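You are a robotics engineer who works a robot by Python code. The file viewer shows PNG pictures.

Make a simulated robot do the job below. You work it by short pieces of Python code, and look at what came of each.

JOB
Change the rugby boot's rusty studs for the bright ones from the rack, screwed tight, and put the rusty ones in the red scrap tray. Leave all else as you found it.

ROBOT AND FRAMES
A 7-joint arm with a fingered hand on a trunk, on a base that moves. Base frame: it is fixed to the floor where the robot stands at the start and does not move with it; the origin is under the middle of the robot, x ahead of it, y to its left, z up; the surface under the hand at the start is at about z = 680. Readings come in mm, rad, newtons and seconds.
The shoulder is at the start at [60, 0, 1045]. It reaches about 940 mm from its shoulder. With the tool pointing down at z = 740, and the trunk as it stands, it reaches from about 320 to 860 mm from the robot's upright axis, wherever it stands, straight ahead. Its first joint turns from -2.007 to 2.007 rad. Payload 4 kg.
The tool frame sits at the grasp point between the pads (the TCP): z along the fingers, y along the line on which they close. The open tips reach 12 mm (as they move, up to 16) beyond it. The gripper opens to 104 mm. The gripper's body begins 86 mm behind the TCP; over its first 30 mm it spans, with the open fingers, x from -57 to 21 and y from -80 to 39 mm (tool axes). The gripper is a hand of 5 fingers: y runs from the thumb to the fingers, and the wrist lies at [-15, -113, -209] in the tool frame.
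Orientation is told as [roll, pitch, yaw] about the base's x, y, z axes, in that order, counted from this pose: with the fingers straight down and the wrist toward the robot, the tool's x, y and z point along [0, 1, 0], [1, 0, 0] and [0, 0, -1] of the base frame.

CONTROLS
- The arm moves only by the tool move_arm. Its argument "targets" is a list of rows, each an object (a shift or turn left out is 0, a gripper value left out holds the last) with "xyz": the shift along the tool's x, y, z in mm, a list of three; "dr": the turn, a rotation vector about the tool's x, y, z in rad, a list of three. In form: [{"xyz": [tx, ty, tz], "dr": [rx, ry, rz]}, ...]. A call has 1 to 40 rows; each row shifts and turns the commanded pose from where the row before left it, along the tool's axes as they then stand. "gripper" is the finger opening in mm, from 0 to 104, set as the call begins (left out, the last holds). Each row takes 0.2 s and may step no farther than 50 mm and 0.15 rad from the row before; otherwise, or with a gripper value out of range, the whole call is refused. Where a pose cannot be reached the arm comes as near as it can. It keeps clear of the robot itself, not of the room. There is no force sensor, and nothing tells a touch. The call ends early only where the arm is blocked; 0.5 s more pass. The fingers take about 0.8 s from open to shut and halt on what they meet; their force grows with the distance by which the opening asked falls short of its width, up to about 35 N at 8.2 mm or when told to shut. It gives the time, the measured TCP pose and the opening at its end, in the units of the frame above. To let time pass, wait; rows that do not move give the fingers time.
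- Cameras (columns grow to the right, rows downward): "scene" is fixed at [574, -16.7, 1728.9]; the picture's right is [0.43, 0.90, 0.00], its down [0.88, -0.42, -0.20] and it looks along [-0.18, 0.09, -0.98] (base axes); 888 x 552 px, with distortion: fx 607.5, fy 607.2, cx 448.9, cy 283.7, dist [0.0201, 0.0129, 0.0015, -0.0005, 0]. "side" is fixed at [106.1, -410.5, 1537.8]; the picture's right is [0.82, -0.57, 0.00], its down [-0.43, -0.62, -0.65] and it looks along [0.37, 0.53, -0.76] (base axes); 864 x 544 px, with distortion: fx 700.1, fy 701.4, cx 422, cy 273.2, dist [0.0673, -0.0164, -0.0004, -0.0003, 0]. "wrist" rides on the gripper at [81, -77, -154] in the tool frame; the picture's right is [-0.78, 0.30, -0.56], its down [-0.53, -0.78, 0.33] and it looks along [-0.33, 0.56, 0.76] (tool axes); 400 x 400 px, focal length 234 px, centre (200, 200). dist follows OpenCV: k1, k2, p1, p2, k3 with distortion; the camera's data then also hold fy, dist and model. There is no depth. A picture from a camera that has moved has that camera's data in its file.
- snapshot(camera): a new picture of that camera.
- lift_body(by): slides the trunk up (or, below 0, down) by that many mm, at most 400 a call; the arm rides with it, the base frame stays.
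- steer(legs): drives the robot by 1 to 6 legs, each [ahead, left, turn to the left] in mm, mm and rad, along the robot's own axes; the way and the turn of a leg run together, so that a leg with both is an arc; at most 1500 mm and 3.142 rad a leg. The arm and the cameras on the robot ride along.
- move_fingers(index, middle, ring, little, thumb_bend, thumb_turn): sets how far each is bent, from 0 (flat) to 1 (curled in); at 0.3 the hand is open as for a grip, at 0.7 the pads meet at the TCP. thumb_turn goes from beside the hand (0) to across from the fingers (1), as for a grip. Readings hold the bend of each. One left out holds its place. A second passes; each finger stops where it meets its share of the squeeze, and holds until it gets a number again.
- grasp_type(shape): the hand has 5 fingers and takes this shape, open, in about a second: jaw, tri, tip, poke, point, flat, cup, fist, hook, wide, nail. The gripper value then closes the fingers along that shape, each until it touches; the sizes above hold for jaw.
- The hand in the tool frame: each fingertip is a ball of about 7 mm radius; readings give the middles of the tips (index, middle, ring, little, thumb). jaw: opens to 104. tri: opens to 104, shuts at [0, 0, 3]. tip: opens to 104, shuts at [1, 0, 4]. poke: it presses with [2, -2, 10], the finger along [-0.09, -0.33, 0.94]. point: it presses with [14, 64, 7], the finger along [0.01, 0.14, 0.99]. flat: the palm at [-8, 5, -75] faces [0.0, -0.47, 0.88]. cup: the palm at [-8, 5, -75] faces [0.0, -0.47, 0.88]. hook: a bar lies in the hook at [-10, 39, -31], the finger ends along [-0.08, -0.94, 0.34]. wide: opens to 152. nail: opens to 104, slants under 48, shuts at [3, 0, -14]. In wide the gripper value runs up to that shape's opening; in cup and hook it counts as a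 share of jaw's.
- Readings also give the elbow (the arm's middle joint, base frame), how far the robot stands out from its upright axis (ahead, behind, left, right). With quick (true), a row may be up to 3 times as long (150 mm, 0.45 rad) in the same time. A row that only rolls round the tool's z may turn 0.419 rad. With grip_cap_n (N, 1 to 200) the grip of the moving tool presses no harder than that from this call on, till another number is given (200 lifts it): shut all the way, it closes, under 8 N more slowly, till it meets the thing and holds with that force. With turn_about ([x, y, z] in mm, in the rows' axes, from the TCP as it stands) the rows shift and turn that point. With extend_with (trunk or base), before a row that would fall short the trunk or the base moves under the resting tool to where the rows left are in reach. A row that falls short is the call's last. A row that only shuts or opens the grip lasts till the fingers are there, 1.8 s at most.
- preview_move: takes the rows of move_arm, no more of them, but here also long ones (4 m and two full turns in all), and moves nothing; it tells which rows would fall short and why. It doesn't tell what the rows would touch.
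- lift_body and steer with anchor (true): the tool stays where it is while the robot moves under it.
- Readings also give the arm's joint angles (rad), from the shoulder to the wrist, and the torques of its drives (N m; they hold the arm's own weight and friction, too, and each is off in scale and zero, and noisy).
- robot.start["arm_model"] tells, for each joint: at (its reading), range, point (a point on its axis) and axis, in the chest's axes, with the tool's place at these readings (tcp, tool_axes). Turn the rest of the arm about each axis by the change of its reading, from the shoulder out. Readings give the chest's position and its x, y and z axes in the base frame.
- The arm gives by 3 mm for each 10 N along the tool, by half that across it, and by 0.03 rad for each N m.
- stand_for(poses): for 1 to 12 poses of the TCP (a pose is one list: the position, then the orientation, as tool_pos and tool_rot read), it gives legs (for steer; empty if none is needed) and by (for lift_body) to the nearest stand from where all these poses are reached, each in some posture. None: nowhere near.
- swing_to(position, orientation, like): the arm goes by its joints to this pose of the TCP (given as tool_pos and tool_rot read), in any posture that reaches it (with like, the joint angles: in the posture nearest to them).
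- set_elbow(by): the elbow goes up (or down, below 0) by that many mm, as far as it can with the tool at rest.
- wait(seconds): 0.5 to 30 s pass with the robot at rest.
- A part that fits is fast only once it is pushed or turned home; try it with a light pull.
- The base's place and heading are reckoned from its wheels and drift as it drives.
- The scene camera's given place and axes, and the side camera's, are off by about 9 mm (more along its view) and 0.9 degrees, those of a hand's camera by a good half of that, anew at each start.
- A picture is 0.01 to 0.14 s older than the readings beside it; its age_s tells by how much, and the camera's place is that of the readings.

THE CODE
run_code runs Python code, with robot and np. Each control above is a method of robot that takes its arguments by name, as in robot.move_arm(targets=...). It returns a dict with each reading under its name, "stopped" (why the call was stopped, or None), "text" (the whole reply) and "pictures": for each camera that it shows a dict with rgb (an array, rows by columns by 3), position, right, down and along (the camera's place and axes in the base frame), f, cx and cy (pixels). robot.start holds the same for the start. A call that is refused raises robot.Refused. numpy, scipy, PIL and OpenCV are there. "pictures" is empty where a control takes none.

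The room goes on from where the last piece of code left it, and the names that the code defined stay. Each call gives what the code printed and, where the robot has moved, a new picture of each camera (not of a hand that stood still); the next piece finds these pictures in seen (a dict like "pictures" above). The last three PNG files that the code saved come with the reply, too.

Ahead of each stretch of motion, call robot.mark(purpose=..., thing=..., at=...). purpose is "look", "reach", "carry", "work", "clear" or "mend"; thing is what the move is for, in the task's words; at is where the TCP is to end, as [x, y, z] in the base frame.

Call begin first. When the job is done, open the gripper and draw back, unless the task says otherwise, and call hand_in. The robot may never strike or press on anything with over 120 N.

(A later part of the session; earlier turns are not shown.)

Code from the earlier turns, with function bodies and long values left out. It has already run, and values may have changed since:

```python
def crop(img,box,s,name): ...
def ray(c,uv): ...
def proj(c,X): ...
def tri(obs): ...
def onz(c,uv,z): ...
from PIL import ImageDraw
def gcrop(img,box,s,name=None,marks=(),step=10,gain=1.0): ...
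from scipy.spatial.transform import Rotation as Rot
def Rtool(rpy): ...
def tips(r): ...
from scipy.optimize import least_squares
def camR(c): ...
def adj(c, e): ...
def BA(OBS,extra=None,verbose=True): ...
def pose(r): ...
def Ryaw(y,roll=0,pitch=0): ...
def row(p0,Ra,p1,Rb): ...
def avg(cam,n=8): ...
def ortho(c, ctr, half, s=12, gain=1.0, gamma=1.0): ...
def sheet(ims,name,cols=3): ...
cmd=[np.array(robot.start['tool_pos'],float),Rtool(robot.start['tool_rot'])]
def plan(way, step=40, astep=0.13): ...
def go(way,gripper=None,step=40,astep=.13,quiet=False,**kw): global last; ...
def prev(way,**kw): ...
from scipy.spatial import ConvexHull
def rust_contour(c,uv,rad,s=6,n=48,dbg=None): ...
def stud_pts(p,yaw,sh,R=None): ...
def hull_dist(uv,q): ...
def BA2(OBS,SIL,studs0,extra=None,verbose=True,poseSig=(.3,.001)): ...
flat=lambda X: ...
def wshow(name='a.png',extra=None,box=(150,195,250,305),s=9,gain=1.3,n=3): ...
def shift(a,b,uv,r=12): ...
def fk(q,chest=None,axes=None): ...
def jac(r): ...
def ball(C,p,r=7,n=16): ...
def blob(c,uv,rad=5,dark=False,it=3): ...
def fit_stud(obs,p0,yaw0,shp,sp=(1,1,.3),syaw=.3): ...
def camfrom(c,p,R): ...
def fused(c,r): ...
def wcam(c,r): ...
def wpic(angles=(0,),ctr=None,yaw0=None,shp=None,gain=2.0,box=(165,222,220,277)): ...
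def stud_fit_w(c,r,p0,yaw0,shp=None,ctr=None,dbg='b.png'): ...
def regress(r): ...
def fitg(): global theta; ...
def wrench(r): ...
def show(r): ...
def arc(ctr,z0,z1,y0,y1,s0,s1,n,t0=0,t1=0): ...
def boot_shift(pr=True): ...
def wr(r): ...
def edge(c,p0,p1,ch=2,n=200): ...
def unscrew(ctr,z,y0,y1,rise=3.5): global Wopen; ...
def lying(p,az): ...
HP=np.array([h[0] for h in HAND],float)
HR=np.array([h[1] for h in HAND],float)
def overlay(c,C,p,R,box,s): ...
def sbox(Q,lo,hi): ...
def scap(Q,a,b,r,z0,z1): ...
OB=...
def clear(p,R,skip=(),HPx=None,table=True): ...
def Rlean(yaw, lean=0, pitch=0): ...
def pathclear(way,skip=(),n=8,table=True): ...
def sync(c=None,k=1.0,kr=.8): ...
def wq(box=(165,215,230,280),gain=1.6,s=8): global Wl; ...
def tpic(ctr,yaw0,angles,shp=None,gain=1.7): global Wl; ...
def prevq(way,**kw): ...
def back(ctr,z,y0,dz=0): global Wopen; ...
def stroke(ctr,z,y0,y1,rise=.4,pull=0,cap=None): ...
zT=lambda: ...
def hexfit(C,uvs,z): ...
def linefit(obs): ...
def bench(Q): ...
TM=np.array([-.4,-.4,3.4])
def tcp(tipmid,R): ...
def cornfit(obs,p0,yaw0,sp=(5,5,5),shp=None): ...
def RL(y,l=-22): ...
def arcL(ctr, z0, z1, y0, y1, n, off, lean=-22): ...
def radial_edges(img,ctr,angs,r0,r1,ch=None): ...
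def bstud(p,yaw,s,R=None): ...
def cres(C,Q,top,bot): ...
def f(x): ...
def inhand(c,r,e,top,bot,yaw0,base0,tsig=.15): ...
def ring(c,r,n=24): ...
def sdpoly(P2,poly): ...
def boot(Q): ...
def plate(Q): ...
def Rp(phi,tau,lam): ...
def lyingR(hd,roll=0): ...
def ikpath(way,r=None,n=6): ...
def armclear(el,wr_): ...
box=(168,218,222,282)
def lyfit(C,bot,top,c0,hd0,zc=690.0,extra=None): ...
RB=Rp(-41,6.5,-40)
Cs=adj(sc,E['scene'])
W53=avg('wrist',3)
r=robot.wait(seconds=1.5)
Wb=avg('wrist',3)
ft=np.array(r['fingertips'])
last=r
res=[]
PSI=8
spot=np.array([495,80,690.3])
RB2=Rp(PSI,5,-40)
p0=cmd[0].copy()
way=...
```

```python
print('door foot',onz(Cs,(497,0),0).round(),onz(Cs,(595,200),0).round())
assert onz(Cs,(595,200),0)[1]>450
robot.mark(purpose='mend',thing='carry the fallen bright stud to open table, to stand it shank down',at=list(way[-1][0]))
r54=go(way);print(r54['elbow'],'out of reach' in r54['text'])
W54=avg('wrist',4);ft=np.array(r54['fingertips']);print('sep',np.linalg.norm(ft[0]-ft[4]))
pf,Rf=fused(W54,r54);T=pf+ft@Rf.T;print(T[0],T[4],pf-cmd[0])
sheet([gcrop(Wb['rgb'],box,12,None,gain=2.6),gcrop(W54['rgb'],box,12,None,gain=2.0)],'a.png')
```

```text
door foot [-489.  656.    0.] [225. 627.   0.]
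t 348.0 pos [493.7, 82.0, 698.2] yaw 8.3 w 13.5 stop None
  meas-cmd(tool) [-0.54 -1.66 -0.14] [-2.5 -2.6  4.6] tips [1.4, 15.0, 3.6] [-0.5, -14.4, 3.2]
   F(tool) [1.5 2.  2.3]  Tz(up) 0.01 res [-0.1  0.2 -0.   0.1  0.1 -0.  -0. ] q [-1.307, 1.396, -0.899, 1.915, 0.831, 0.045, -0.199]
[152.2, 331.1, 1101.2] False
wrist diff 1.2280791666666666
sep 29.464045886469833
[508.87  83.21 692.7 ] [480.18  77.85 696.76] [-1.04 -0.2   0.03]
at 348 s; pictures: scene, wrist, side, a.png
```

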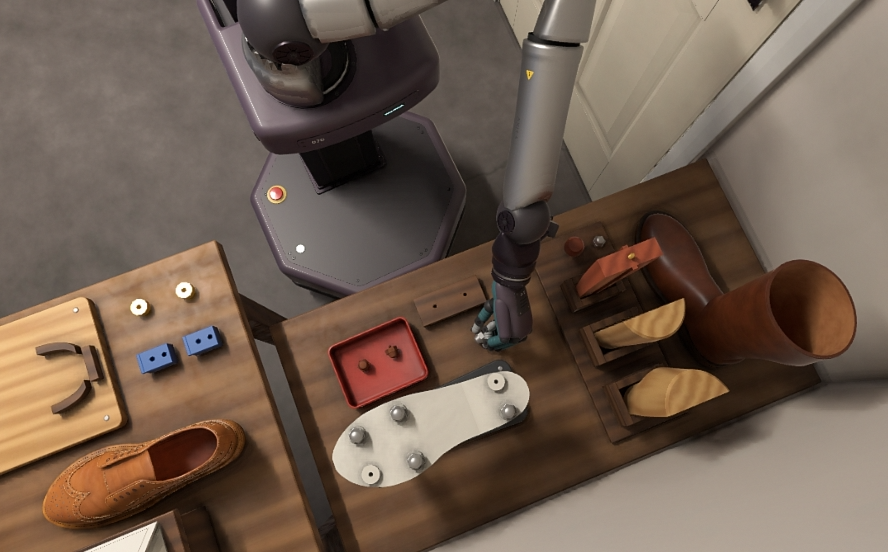

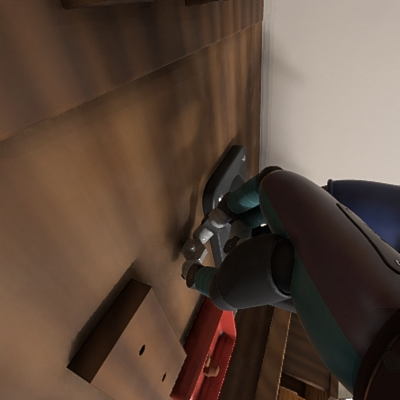

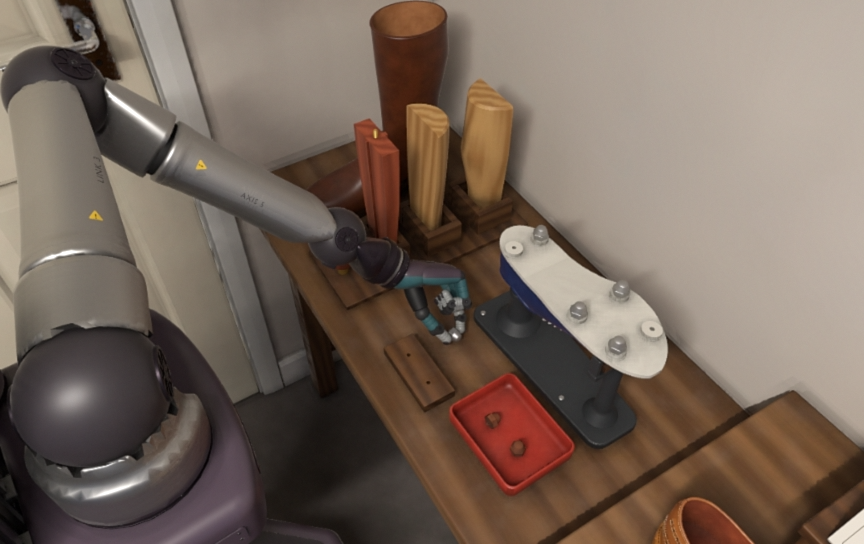

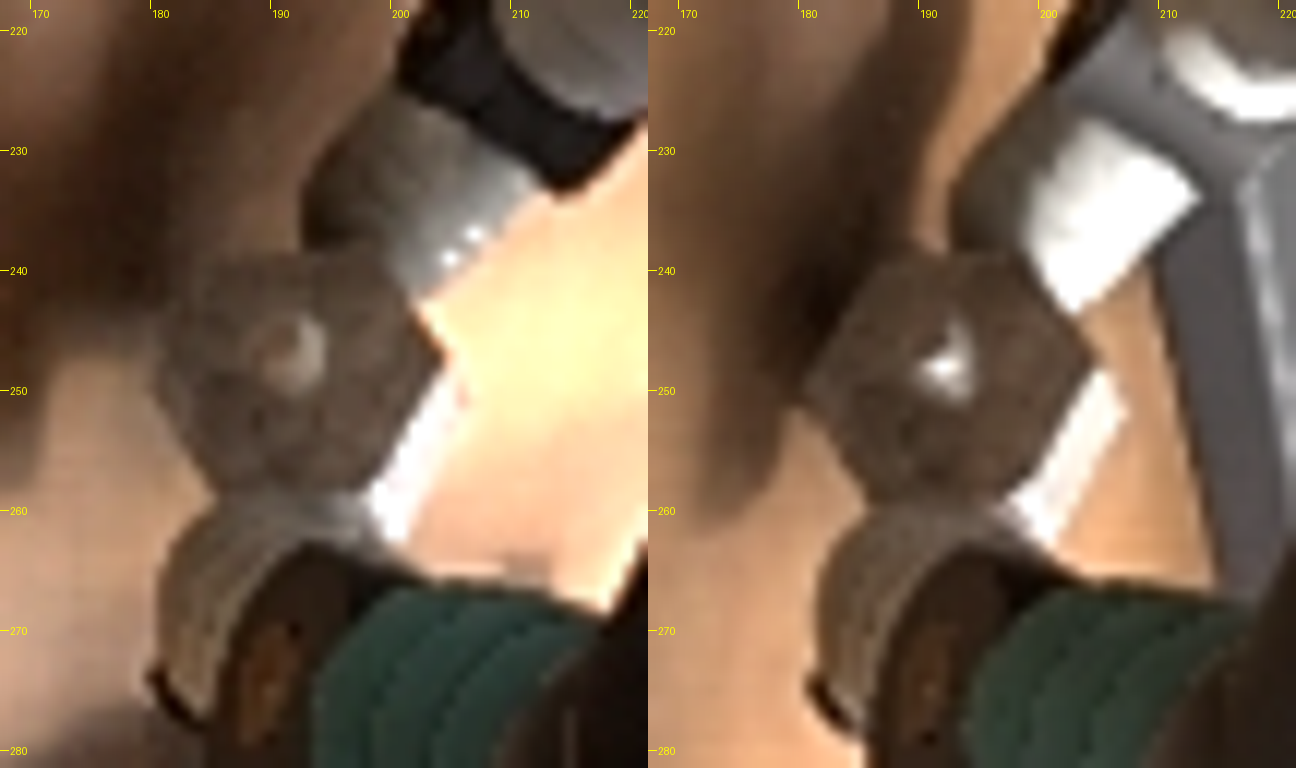

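```python
sync(W54,k=.7,kr=.7)
RC=Rp(PSI,1,38)
g=cmd[0]+[0,0,-4.2];tm=g+cmd[1]@TM
way=[(tcp(tm+[0,0,9],Rp(PSI,4,-25)),Rp(PSI,4,-25)),(tcp(tm+[0,0,12],Rp(PSI,2,10)),Rp(PSI,2,10)),(tcp(tm+[0,0,10],RC),RC)]
pathclear([(g,cmd[1])]+way);prevq([(g,cmd[1])]+way)
go([(g,cmd[1],2.2)],quiet=True)
r=go([(cmd[0],cmd[1])],gripper=33,quiet=True)
Wa=avg('wrist',3);ra=r
r55=go(way);print(r55['elbow'],'out of reach' in r55['text'])
W55=avg('wrist',6)
sheet([gcrop(Wa['rgb'],box,12,None,gain=2.0,step=5),gcrop(W55['rgb'],(165,218,222,282),12,None,gain=2.0,step=5)],'a.png')
```

```text
sync [-1.04 -0.2   0.03] [-2.8 -1.5  4.6]
  seg [495.  82. 693.] (np.float64(1.0), ('rack', (12.0, 23)))
  seg [495.  82. 703.] (np.float64(0.12), ('rack', (13.0, 23)))
  seg [495.  80. 707.] (np.float64(0.12), ('plate', (18.9, 1)))
  seg [495.  78. 704.] (np.float64(1.0), ('plate', (15.4, 7)))
13 every row is in reach
wrist diff 1.7923458333333333
t 354.0 pos [493.9, 77.5, 703.4] yaw 7.7 w 32.8 stop None
  meas-cmd(tool) [-0.81 -1.14  0.21] [ 5.6  1.3 -4.7] tips [-0.1, 24.1, 3.9] [-0.1, -25.2, 3.0]
   F(tool) [-0.4  1.   1.9]  Tz(up) -0.04 res [-0.2 -0.5 -0.4  0.2  0.1 -0.1 -0. ] q [0.951, 1.372, 0.801, 1.944, -0.883, -0.129, 0.232]
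[258.3, -278.3, 1107.4] False
wrist diff 3.0538770833333335
at 354 s; pictures: scene, wrist, side, a.png
```

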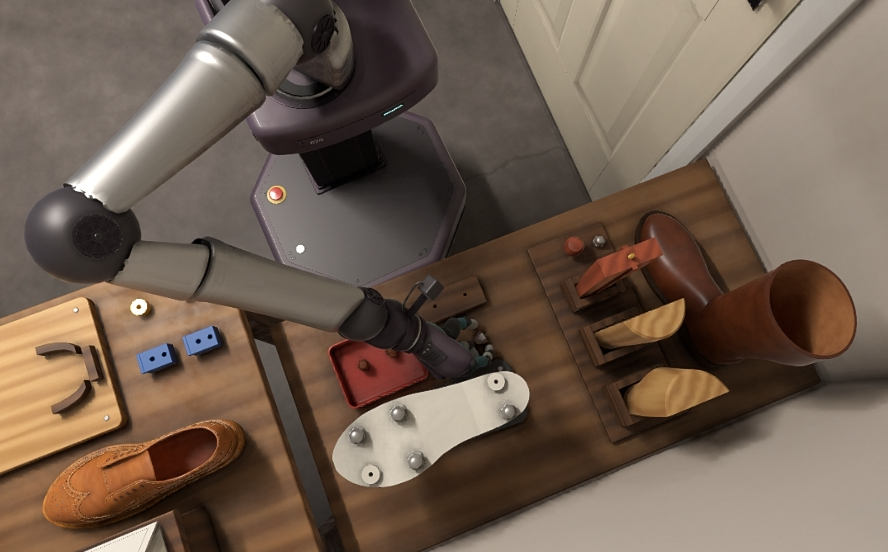

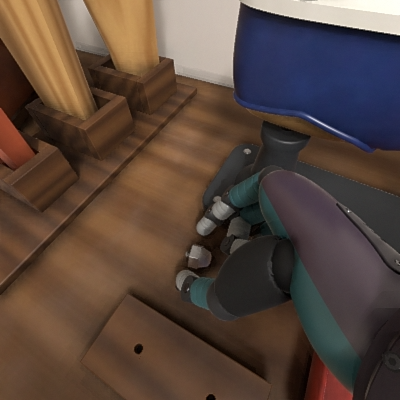

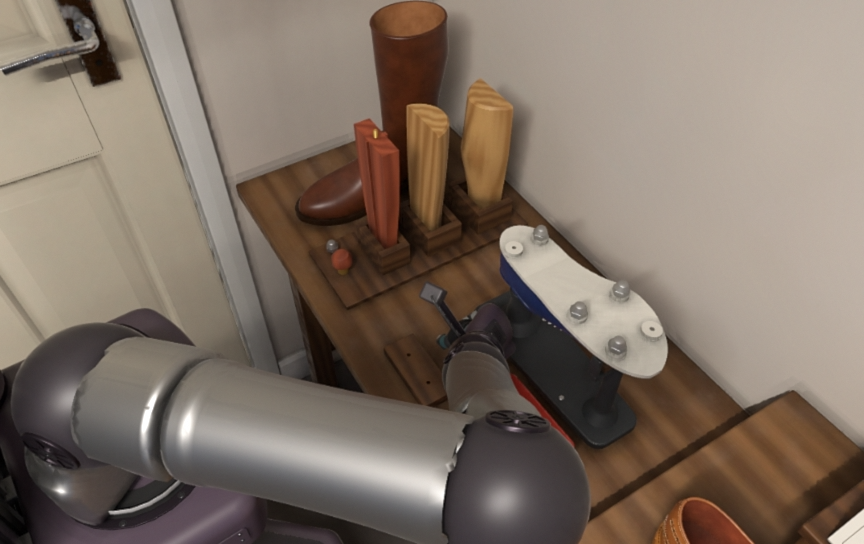

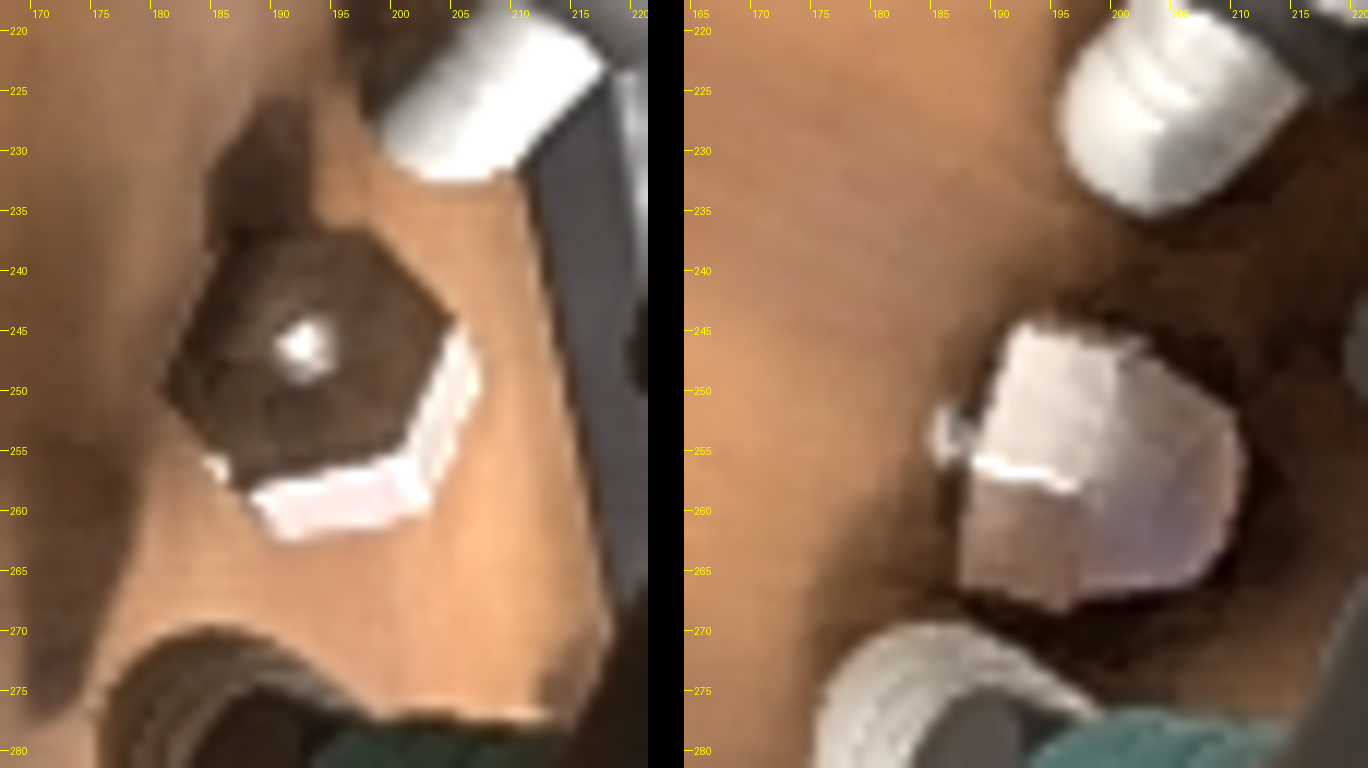

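```python
Ca=wcam(Wa,ra);C55=wcam(W55,r55)
obsL=[(Ca,[(190.5,262.7),(203.3,259.3),(207.7,248.5)],[(180.7,250.2),(188,258.7),(200.6,255.5),(205.7,244.5),(198.2,236.5),(186.3,238)]),(C55,[(200.8,246.3),(197.3,258),(196,268.3)],[(192,244.3),(188.3,256),(187.3,266.3)])]
def f(x):
    a=np.array([np.cos(x[3]),np.sin(x[3]),0]);r=[]
    for k,(C,top,bot) in enumerate(obsL):
        dp=x[6+3*k:9+3*k];Q=bstud(x[:3]+dp+x[5]/2*a,0,(x[4],x[5],6.7,13.8,2.3),lyingR(x[3]));r+=[cres(C,Q,top,bot),dp*.5]
    return np.concatenate(r)
s=least_squares(f,np.r_[494,81,690,np.radians(100),18.4,7.4,np.zeros(6)]);print(s.x.round(2),np.degrees(s.x[3]),np.sqrt(np.mean(s.fun**2)))
hexc=s.x[:3]+s.x[9:12];hd=s.x[3];ax=np.array([np.cos(hd),np.sin(hd),0]);nx=np.array([ax[1],-ax[0],0])
pf,Rf=fused(W55,r55);T=pf+np.array(r55['fingertips'])@Rf.T;print(pf-cmd[0])
for t in (T[0],T[4]): print('axial, across, up',((t-hexc)@ax).round(1),((t-hexc)@nx).round(1),(t-hexc)[2].round(1))
# shank length
for L in (4,5,6): print(L,proj(C55,hexc+ax*(s.x[5]/2+L)).round(1),proj(Ca,s.x[:3]+s.x[6:9]+ax*(s.x[5]/2+L)).round(1))
```

```text
[494.42  80.06 690.54   1.79  17.68   7.79   0.48   0.38   0.54  -0.48  -0.38  -0.54] 102.43221399226911 0.4042390375311202
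[-0.25 -1.14 -0.62]
axial, across, up -2.4 24.3 9.9
axial, across, up 1.1 -24.8 11.4
4 [[185.5 254. ]] [[191.7 245.1]]
5 [[184.4 253.7]] [[191.4 244.6]]
6 [[183.2 253.5]] [[191.  244.1]]
at 354 s; pictures: none, as the robot has not moved
```

```python
sync(W55,k=.7,kr=.7)
RC=Rp(12.2,3.5,38);TM=np.array([-.1,-.5,3.5])
gC=tcp(hexc+[0,0,.2],RC)-.3*np.array([-.25,-1.14,-.62]);print(clear(gC,RC))
r56=go([(gC+[0,0,5],RC,6),(gC,RC,3)],gripper=24)
W56=avg('wrist',4);C56=wcam(W56,r56);pf,Rf=fused(W56,r56);T=pf+np.array(r56['fingertips'])@Rf.T
for t in (T[0],T[4]): print('axial, across, up',((t-hexc)@ax).round(1),((t-hexc)@nx).round(1),(t-hexc)[2].round(1))
shL=(17.9,7.8,6.7,14.5,2.3)
Q=bstud(hexc+3.9*ax,0,shL,lyingR(hd));uv=proj(C56,Q)
sheet([gcrop(W56['rgb'],box,12,None,gain=2.0),gcrop(W56['rgb'],box,12,None,np.vstack([uv[:12],proj(C56,ball(C56,T[0])),proj(C56,ball(C56,T[4]))]),gain=2.0)],'a.png')
```

```text
sync [-0.25 -1.14 -0.62] [ 5.1  0.6 -4. ]
[('plate', (5.7, 7)), ('table', (6.2, 7)), ('rack', (15.5, 23))]
t 355.1 pos [495.0, 78.1, 694.0] yaw 12.5 w 22.5 stop None
  meas-cmd(tool) [ 0.5  -0.17 -0.66] [-0.4  0.8  5.1] tips [0.3, 17.2, 5.1] [1.4, -15.9, 1.7]
   F(tool) [-0.6  1.4  1.9]  Tz(up) 0.02 res [-0.1 -0.3 -0.2  0.1  0.  -0.  -0. ] q [0.991, 1.461, 0.888, 1.873, -0.948, 0.063, 0.201]
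wrist diff 2.6571979166666666
axial, across, up 1.3 17.8 -1.4
axial, across, up 0.0 -15.0 4.0
at 355 s; pictures: scene, wrist, side, a.png
```

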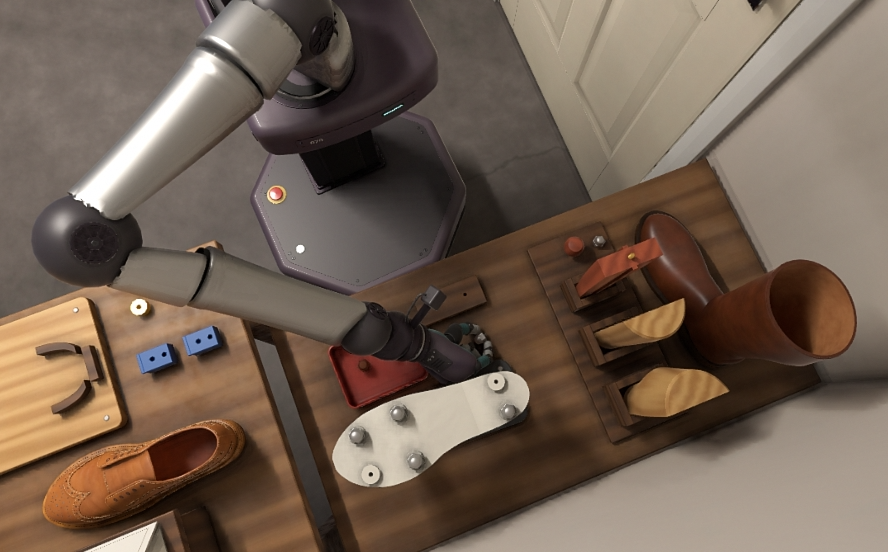

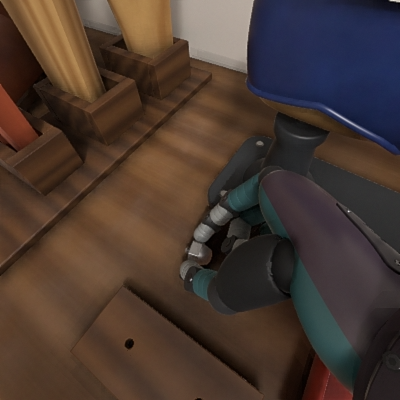

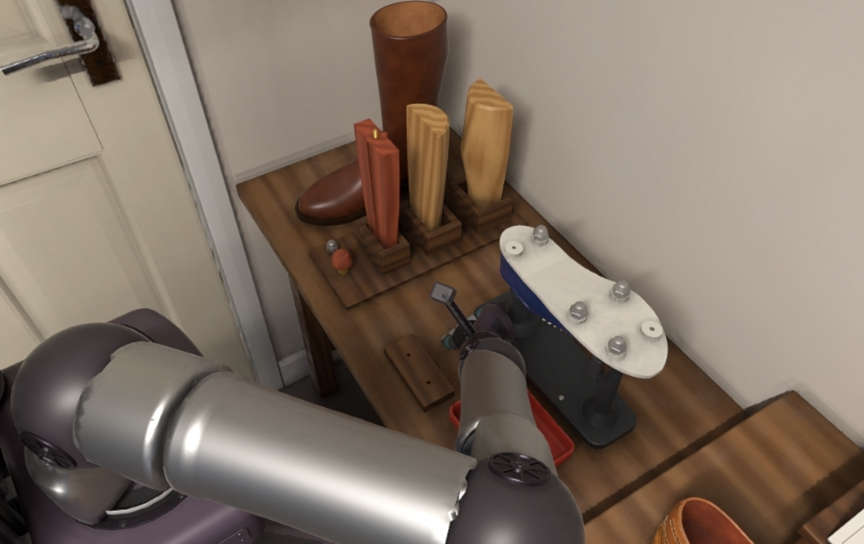

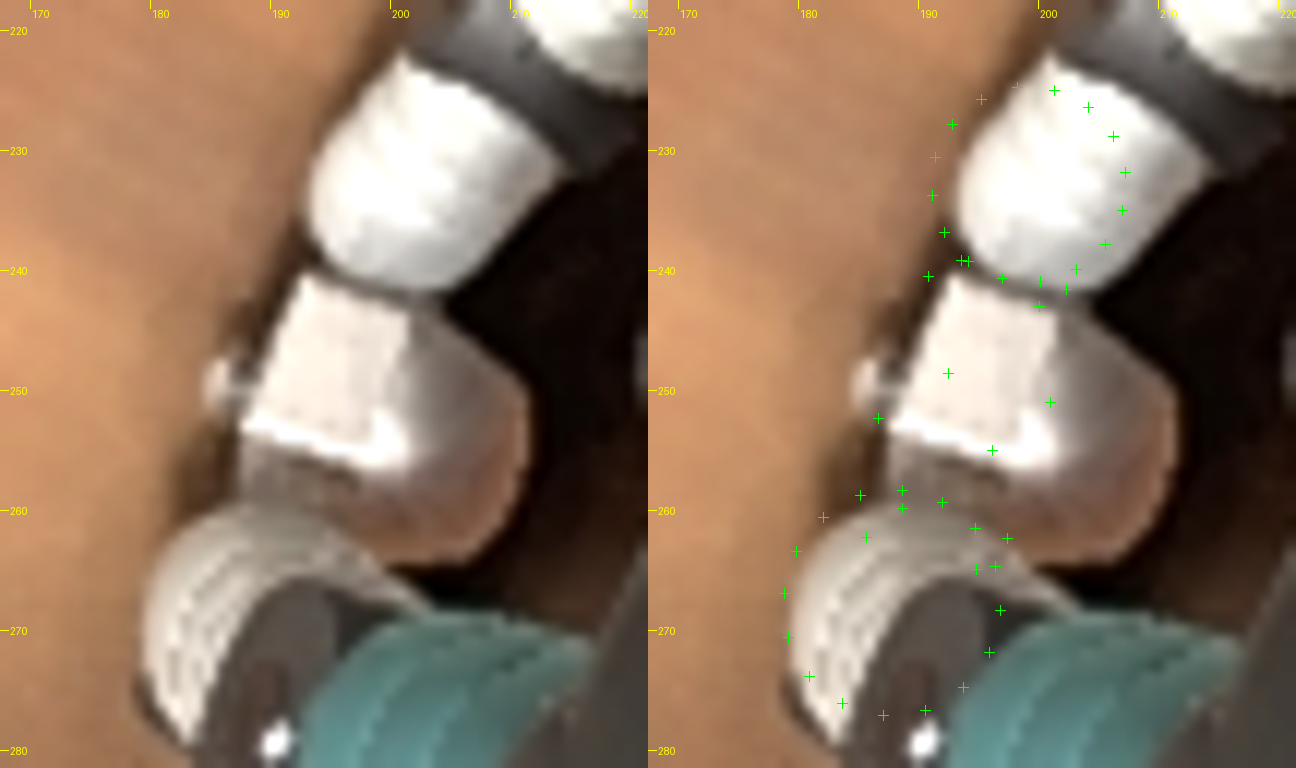

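```python
tm=cmd[0]+cmd[1]@TM-1.2*nx-.7*ax+[0,0,-.8]
RC=Rp(12.2,1,38);gC=tcp(tm,RC)
r=go([(gC,RC)],gripper=29,quiet=True);Wa=avg('wrist',3);pf,Rf=fused(Wa,r);T=pf+np.array(r['fingertips'])@Rf.T
for t in (T[0],T[4]): print('axial, across, up',((t-hexc)@ax).round(1),((t-hexc)@nx).round(1),(t-hexc)[2].round(1))
up=[(t-hexc)[2] for t in (T[0],T[4])]
ims=[gcrop(Wa['rgb'],box,12,None,gain=2.0)]
if abs(sum(up))<2.2:
    r57=go([(gC,RC)],gripper=0,grip_cap_n=4);W57=avg('wrist',3);pf,Rf=fused(W57,r57);T=pf+np.array(r57['fingertips'])@Rf.T
    for t in (T[0],T[4]): print('axial, across, up',((t-hexc)@ax).round(1),((t-hexc)@nx).round(1),(t-hexc)[2].round(1))
    ims.append(gcrop(W57['rgb'],box,12,None,gain=2.0))
sheet(ims,'a.png')
```

```text
wrist diff 3.5631020833333333
axial, across, up -1.1 22.3 0.3
axial, across, up -1.9 -22.8 1.9
t 357.1 pos [494.6, 76.9, 693.7] yaw 12.4 w 12.5 stop None
  meas-cmd(tool) [ 0.49  0.54 -1.28] [-0.9 -1.7  4.1] tips [1.1, 14.9, 5.2] [0.3, -16.1, 2.5]
   F(tool) [-1.2  0.5  1. ]  Tz(up) 0.06 res [ 0.   0.1  0.2 -0.1  0.   0.  -0. ] q [1.012, 1.48, 0.883, 1.887, -0.972, 0.019, 0.175]
wrist diff 5.662835416666667
axial, across, up 1.1 15.0 -0.1
axial, across, up -1.2 -16.0 2.0
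at 357 s; pictures: scene, wrist, side, a.png
```

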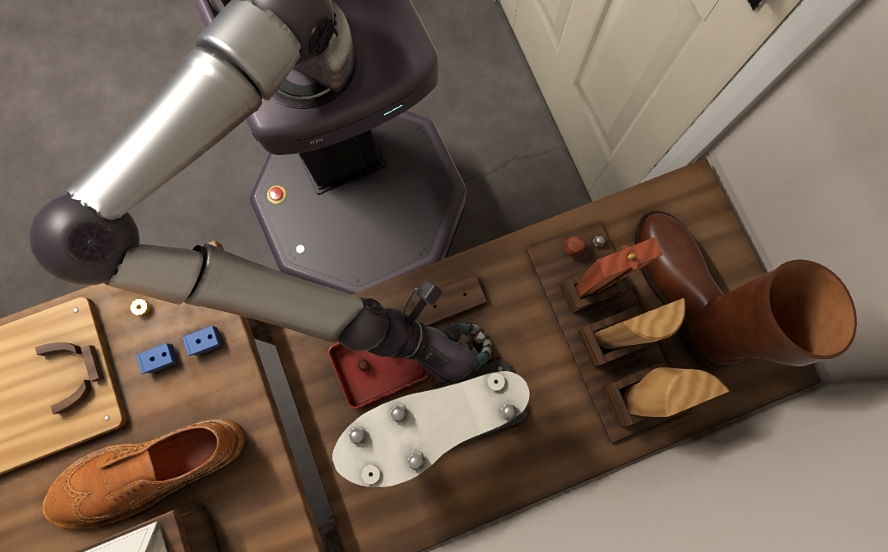

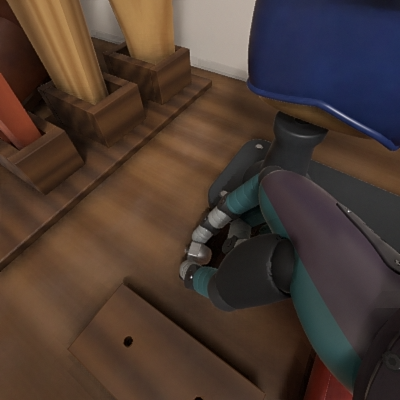

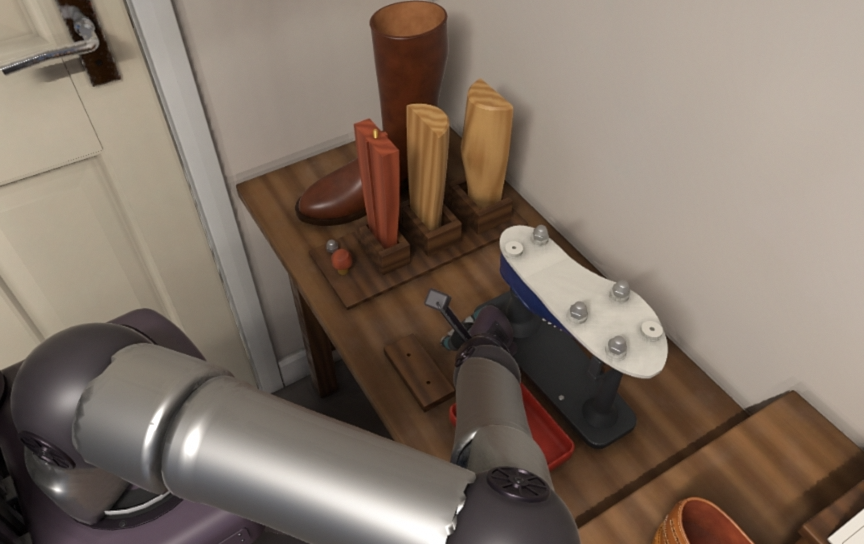

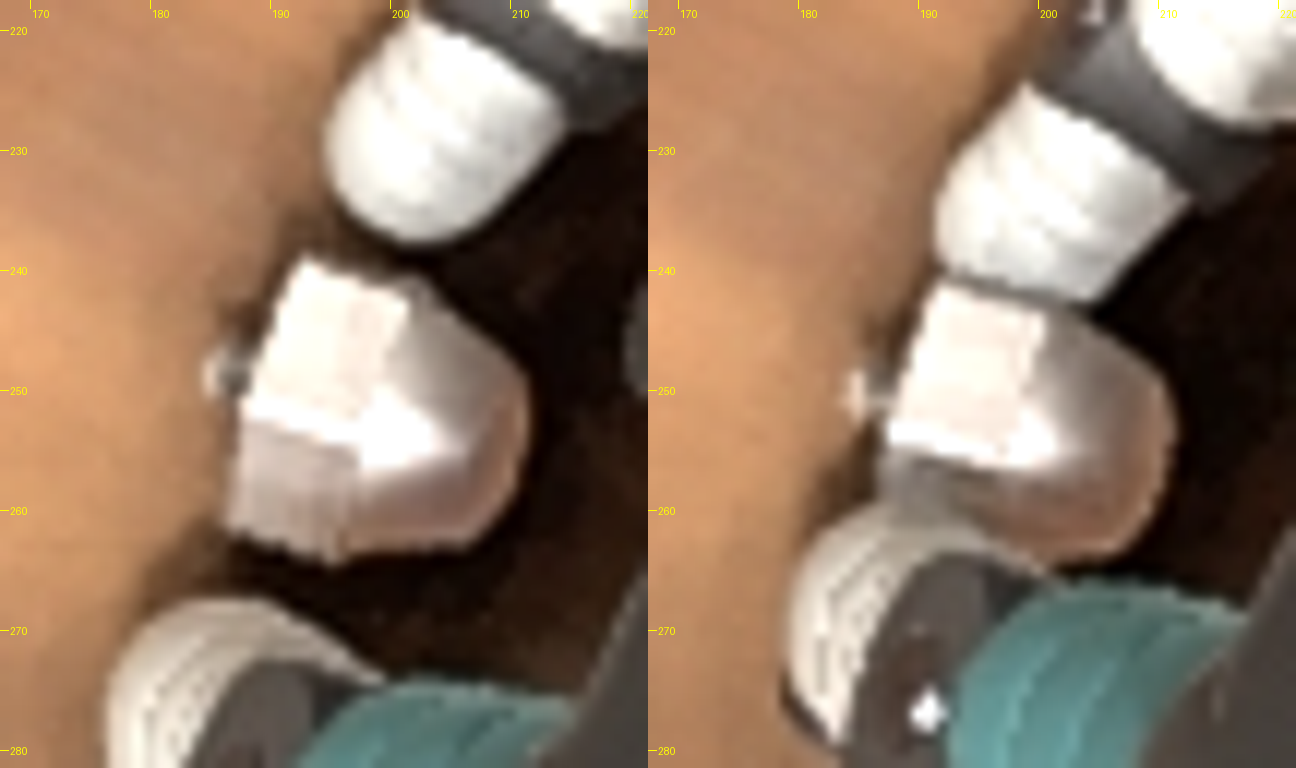

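```python
r=go([(cmd[0]+[0,0,9],RC,4.5)]);Wa=avg('wrist',3);ft=np.array(r['fingertips']);sep=np.linalg.norm(ft[0]-ft[4]);print('sep',sep)
ims=[gcrop(Wa['rgb'],box,12,None,gain=2.0)]
tm=np.array([495,80,705.])
way=[(tcp(tm,Rp(11,0,10)),Rp(11,0,10)),(tcp(tm,Rp(9,0,-25)),Rp(9,0,-25)),(tcp(tm+[0,0,-6],Rp(8,0,-52)),Rp(8,0,-52))]
pathclear(way)
if sep>27:
    r58=go(way);print(r58['elbow'],'out of reach' in r58['text'])
    W58=avg('wrist',6);ims.append(gcrop(W58['rgb'],box,12,None,gain=2.0,step=5))
sheet(ims,'a.png')
```

```text
t 358.1 pos [494.2, 76.9, 703.0] yaw 12.4 w 12.4 stop None
  meas-cmd(tool) [ 0.74  0.14 -1.46] [-0.9 -1.7  4.1] tips [1.1, 14.9, 5.2] [0.3, -16.1, 2.5]
   F(tool) [-0.3 -0.   0.2]  Tz(up) 0.06 res [ 0.1  0.4  0.3 -0.1 -0.   0.   0. ] q [1.014, 1.456, 0.892, 1.902, -0.962, 0.021, 0.182]
wrist diff 2.373679166666667
sep 31.127640450249356
  seg [496.  80. 708.] (np.float64(0.12), ('plate', (14.7, 7)))
  seg [495.  82. 708.] (np.float64(1.0), ('rack', (22.9, 23)))
  seg [495.  83. 701.] (np.float64(1.0), ('rack', (12.8, 23)))
t 362.3 pos [493.7, 82.1, 701.2] yaw 8.2 w 11.1 stop None
  meas-cmd(tool) [-0.44 -1.5   0.36] [-0.9 -4.2  3.4] tips [0.5, 13.6, 4.7] [1.1, -15.5, 3.5]
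   F(tool) [ 0.4 -0.3 -0. ]  Tz(up) -0.01 res [-0.4  0.3 -0.5  0.3 -0.   0.   0. ] q [-1.162, 1.288, -0.588, 1.855, 1.787, -0.508, -1.307]
[196.7, 308.0, 1138.0] False
wrist diff 5.981822916666666
at 362 s; pictures: scene, wrist, side, a.png
```

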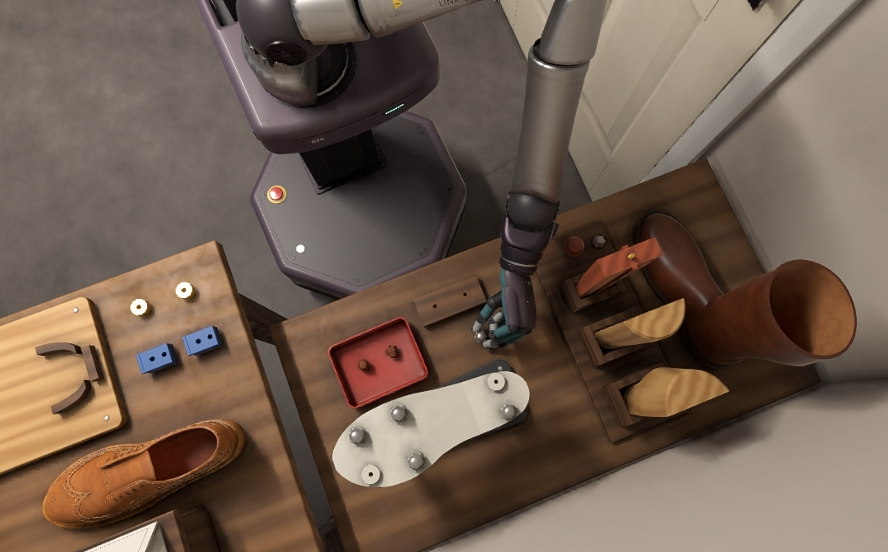

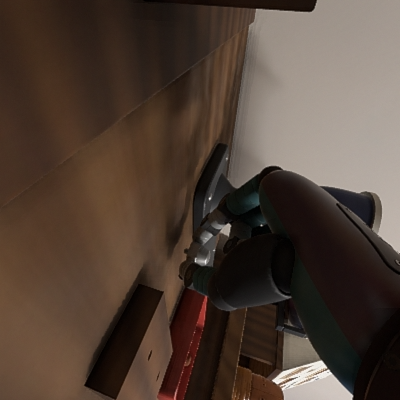

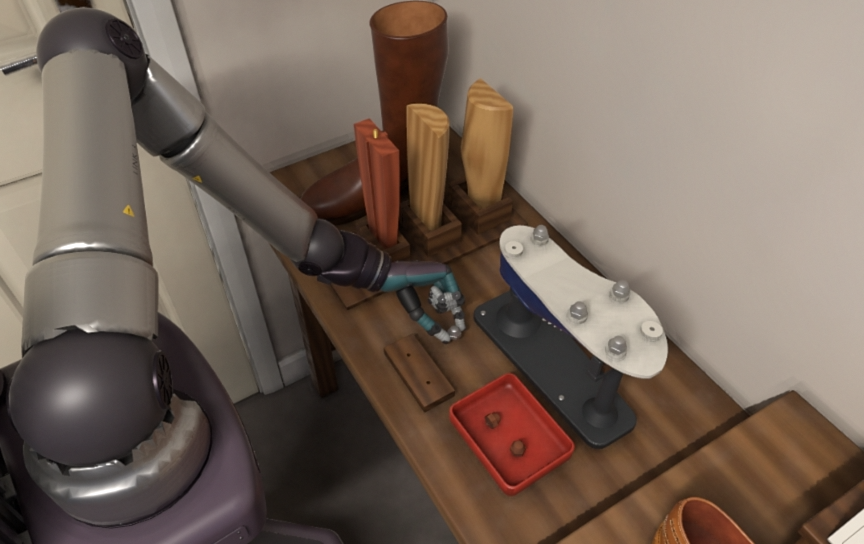

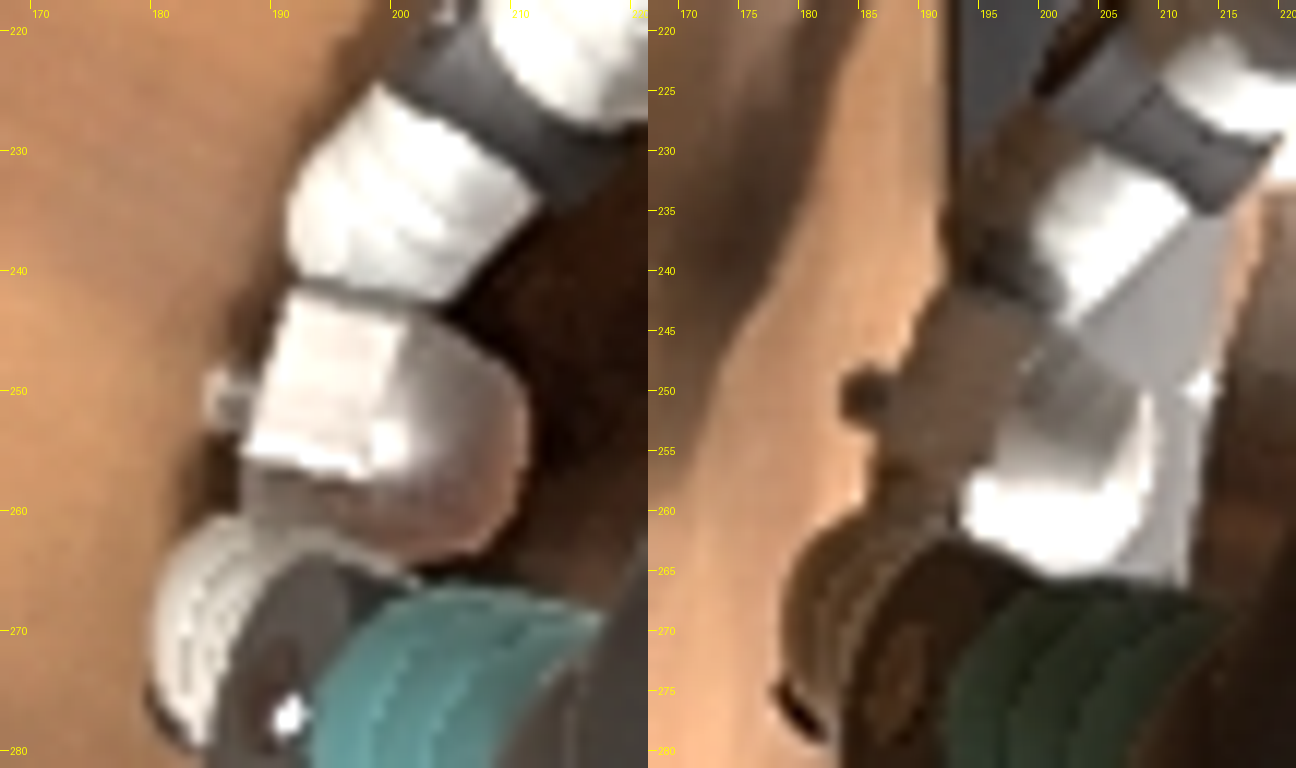

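```python
W58=avg('wrist',10);C58=wcam(W58,r58);pf,Rf=fused(W58,r58);T=pf+np.array(r58['fingertips'])@Rf.T;tmid=(T[0]+T[4])/2;print(tmid,pf-cmd[0],Rot.from_matrix(Rf@cmd[1].T).as_rotvec())
b4=(178,234,216,272)
def drawstud(C,img,Qs,box,s=20,gain=2.0):
    im=gcrop(img,box,s,None,gain=gain,step=5);d=ImageDraw.Draw(im)
    for Q in Qs:
        uv=(proj(C,Q)-box[:2]+.5)*s
        for k in range(6):
            for a,b in ((k,(k+1)%6),(6+k,6+(k+1)%6),(k,6+k)): d.line([*uv[a],*uv[b]],fill='lime')
        hv=ConvexHull(uv[6:]).vertices+6
        for a,b in zip(hv,np.roll(hv,1)): d.line([*uv[a],*uv[b]],fill='cyan')
    return im
top=[(200.8,244.5),(196,258)];bot=[(192.5,241.4),(186.8,255)]
base0=tmid-[0,0,3.9]
def f(x):
    R=Rot.from_rotvec([x[4],x[5],0]).as_matrix();Q=bstud(x[:3],x[3],shL,R)
    dep=(x[:3]-base0)@((base0-C58['position'])/np.linalg.norm(base0-C58['position']))
    return np.concatenate([cres(C58,Q,top,bot)/.5,(proj(C58,x[:3]-4.3*R[:,2])[0]-[183.9,250.2])/.4,hull_dist(proj(C58,Q),np.array([(209.8,253),(209,259),(205.5,264.8),(201,265.8),(189.5,247),(185.7,258.5)]))/.4,[dep/.3],x[4:6]/.2])
s=min((least_squares(f,np.r_[base0,np.radians(a),0,0]) for a in (28,38,48)),key=lambda s:s.cost);x=s.x;R=Rot.from_rotvec([x[4],x[5],0]).as_matrix()
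print(x[:3],np.degrees(x[3]),R[:,2],np.sqrt(np.mean(s.fun**2)))
sheet([gcrop(W58['rgb'],b4,20,None,gain=2.2,step=5),drawstud(C58,W58['rgb'],[bstud(x[:3],x[3],shL,R)],b4,gain=2.2)],'a.png')
x58=x;R58=R
```

```text
wrist diff 6.238958333333334
[494.12  79.55 697.36] [-0.44 -0.46 -0.57] [-0. -0.  0.]
[492.9   78.66 694.53] 42.647647369684535 [ 0.01 -0.07  1.  ] 0.8231587451770226
at 362 s; pictures: a.png
```

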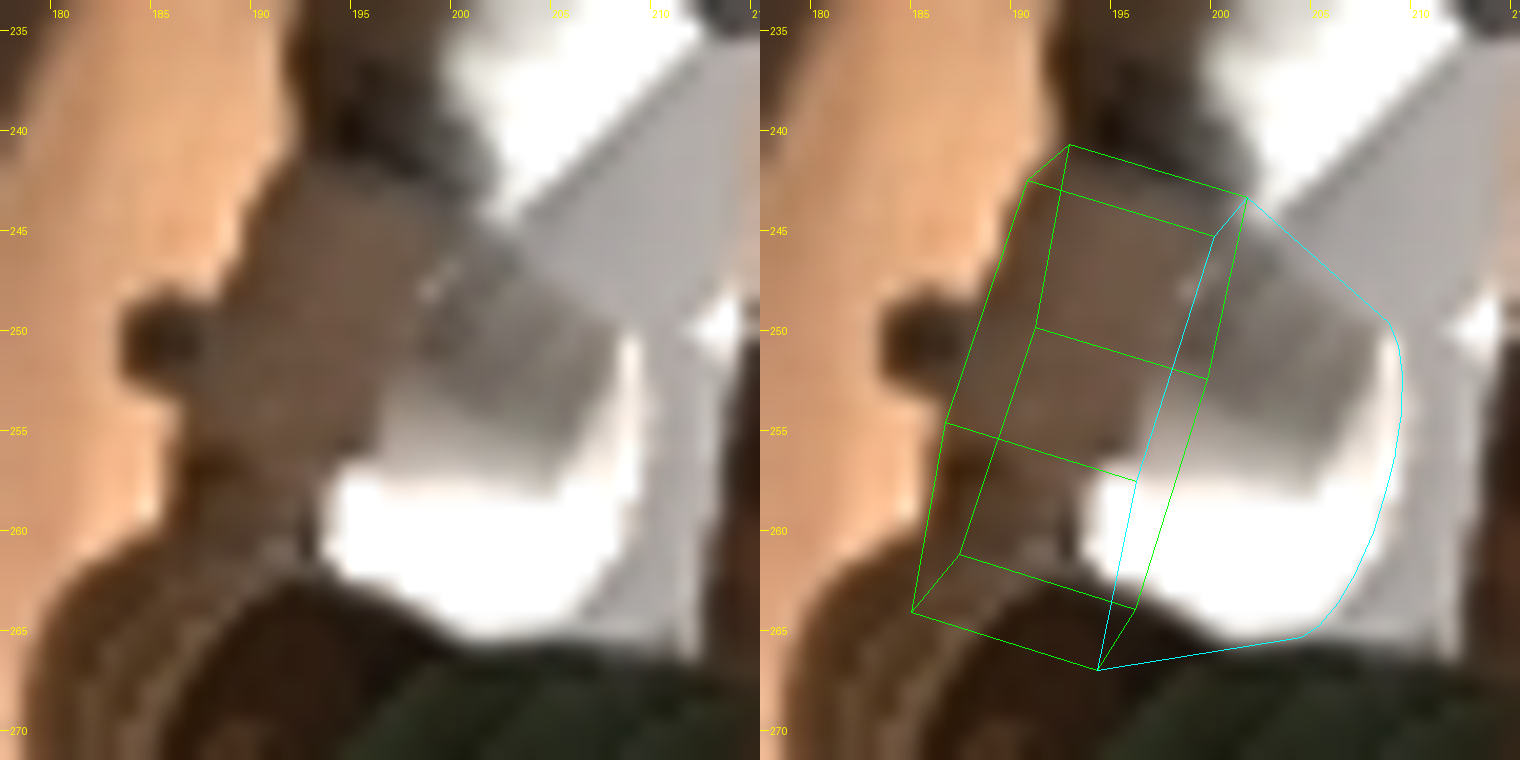

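```python
RD=Rp(8,0,-53.5);tm=cmd[0]+cmd[1]@TM+[0,0,-9.2]
print(clear(tcp(tm,RD),RD))
r=go([(tcp(tm+[0,0,3],RD),RD,6.5),(tcp(tm,RD),RD,1.6)]);Wa=avg('wrist',4)
r59=go([(cmd[0],RD)],gripper=31);W59=avg('wrist',6)
sheet([gcrop(Wa['rgb'],box,12,None,gain=2.2,step=5),gcrop(W59['rgb'],box,12,None,gain=2.2,step=5)],'a.png')
```

```text
[('rack', (7.6, 23)), ('knob', (11.2, 27)), ('table', (13.6, 2))]
t 363.2 pos [495.0, 82.2, 692.2] yaw 8.2 w 11.1 stop None
  meas-cmd(tool) [-0.73 -0.2   0.32] [1.5 2.2 3.4] tips [0.5, 13.6, 4.7] [1.1, -15.5, 3.5]
   F(tool) [1.4 1.  1.3]  Tz(up) -0.03 res [-0.3  0.6 -0.1  0.  -0.  -0.   0. ] q [-1.154, 1.316, -0.567, 1.827, 1.808, -0.541, -1.328]
wrist diff 6.018820833333334
t 364.6 pos [495.0, 82.2, 692.2] yaw 8.2 w 33.3 stop None
  meas-cmd(tool) [-0.73 -0.2   0.32] [1.5 2.2 3.4] tips [-0.7, 23.7, 4.7] [0.2, -23.9, 2.7]
   F(tool) [ 0.5 -0.2 -0. ]  Tz(up) -0.08 res [-0.1  0.3 -0.1 -0.1  0.  -0.  -0. ] q [-1.154, 1.316, -0.569, 1.827, 1.806, -0.539, -1.328]
wrist diff 2.9951145833333332
at 365 s; pictures: scene, wrist, side, a.png
```

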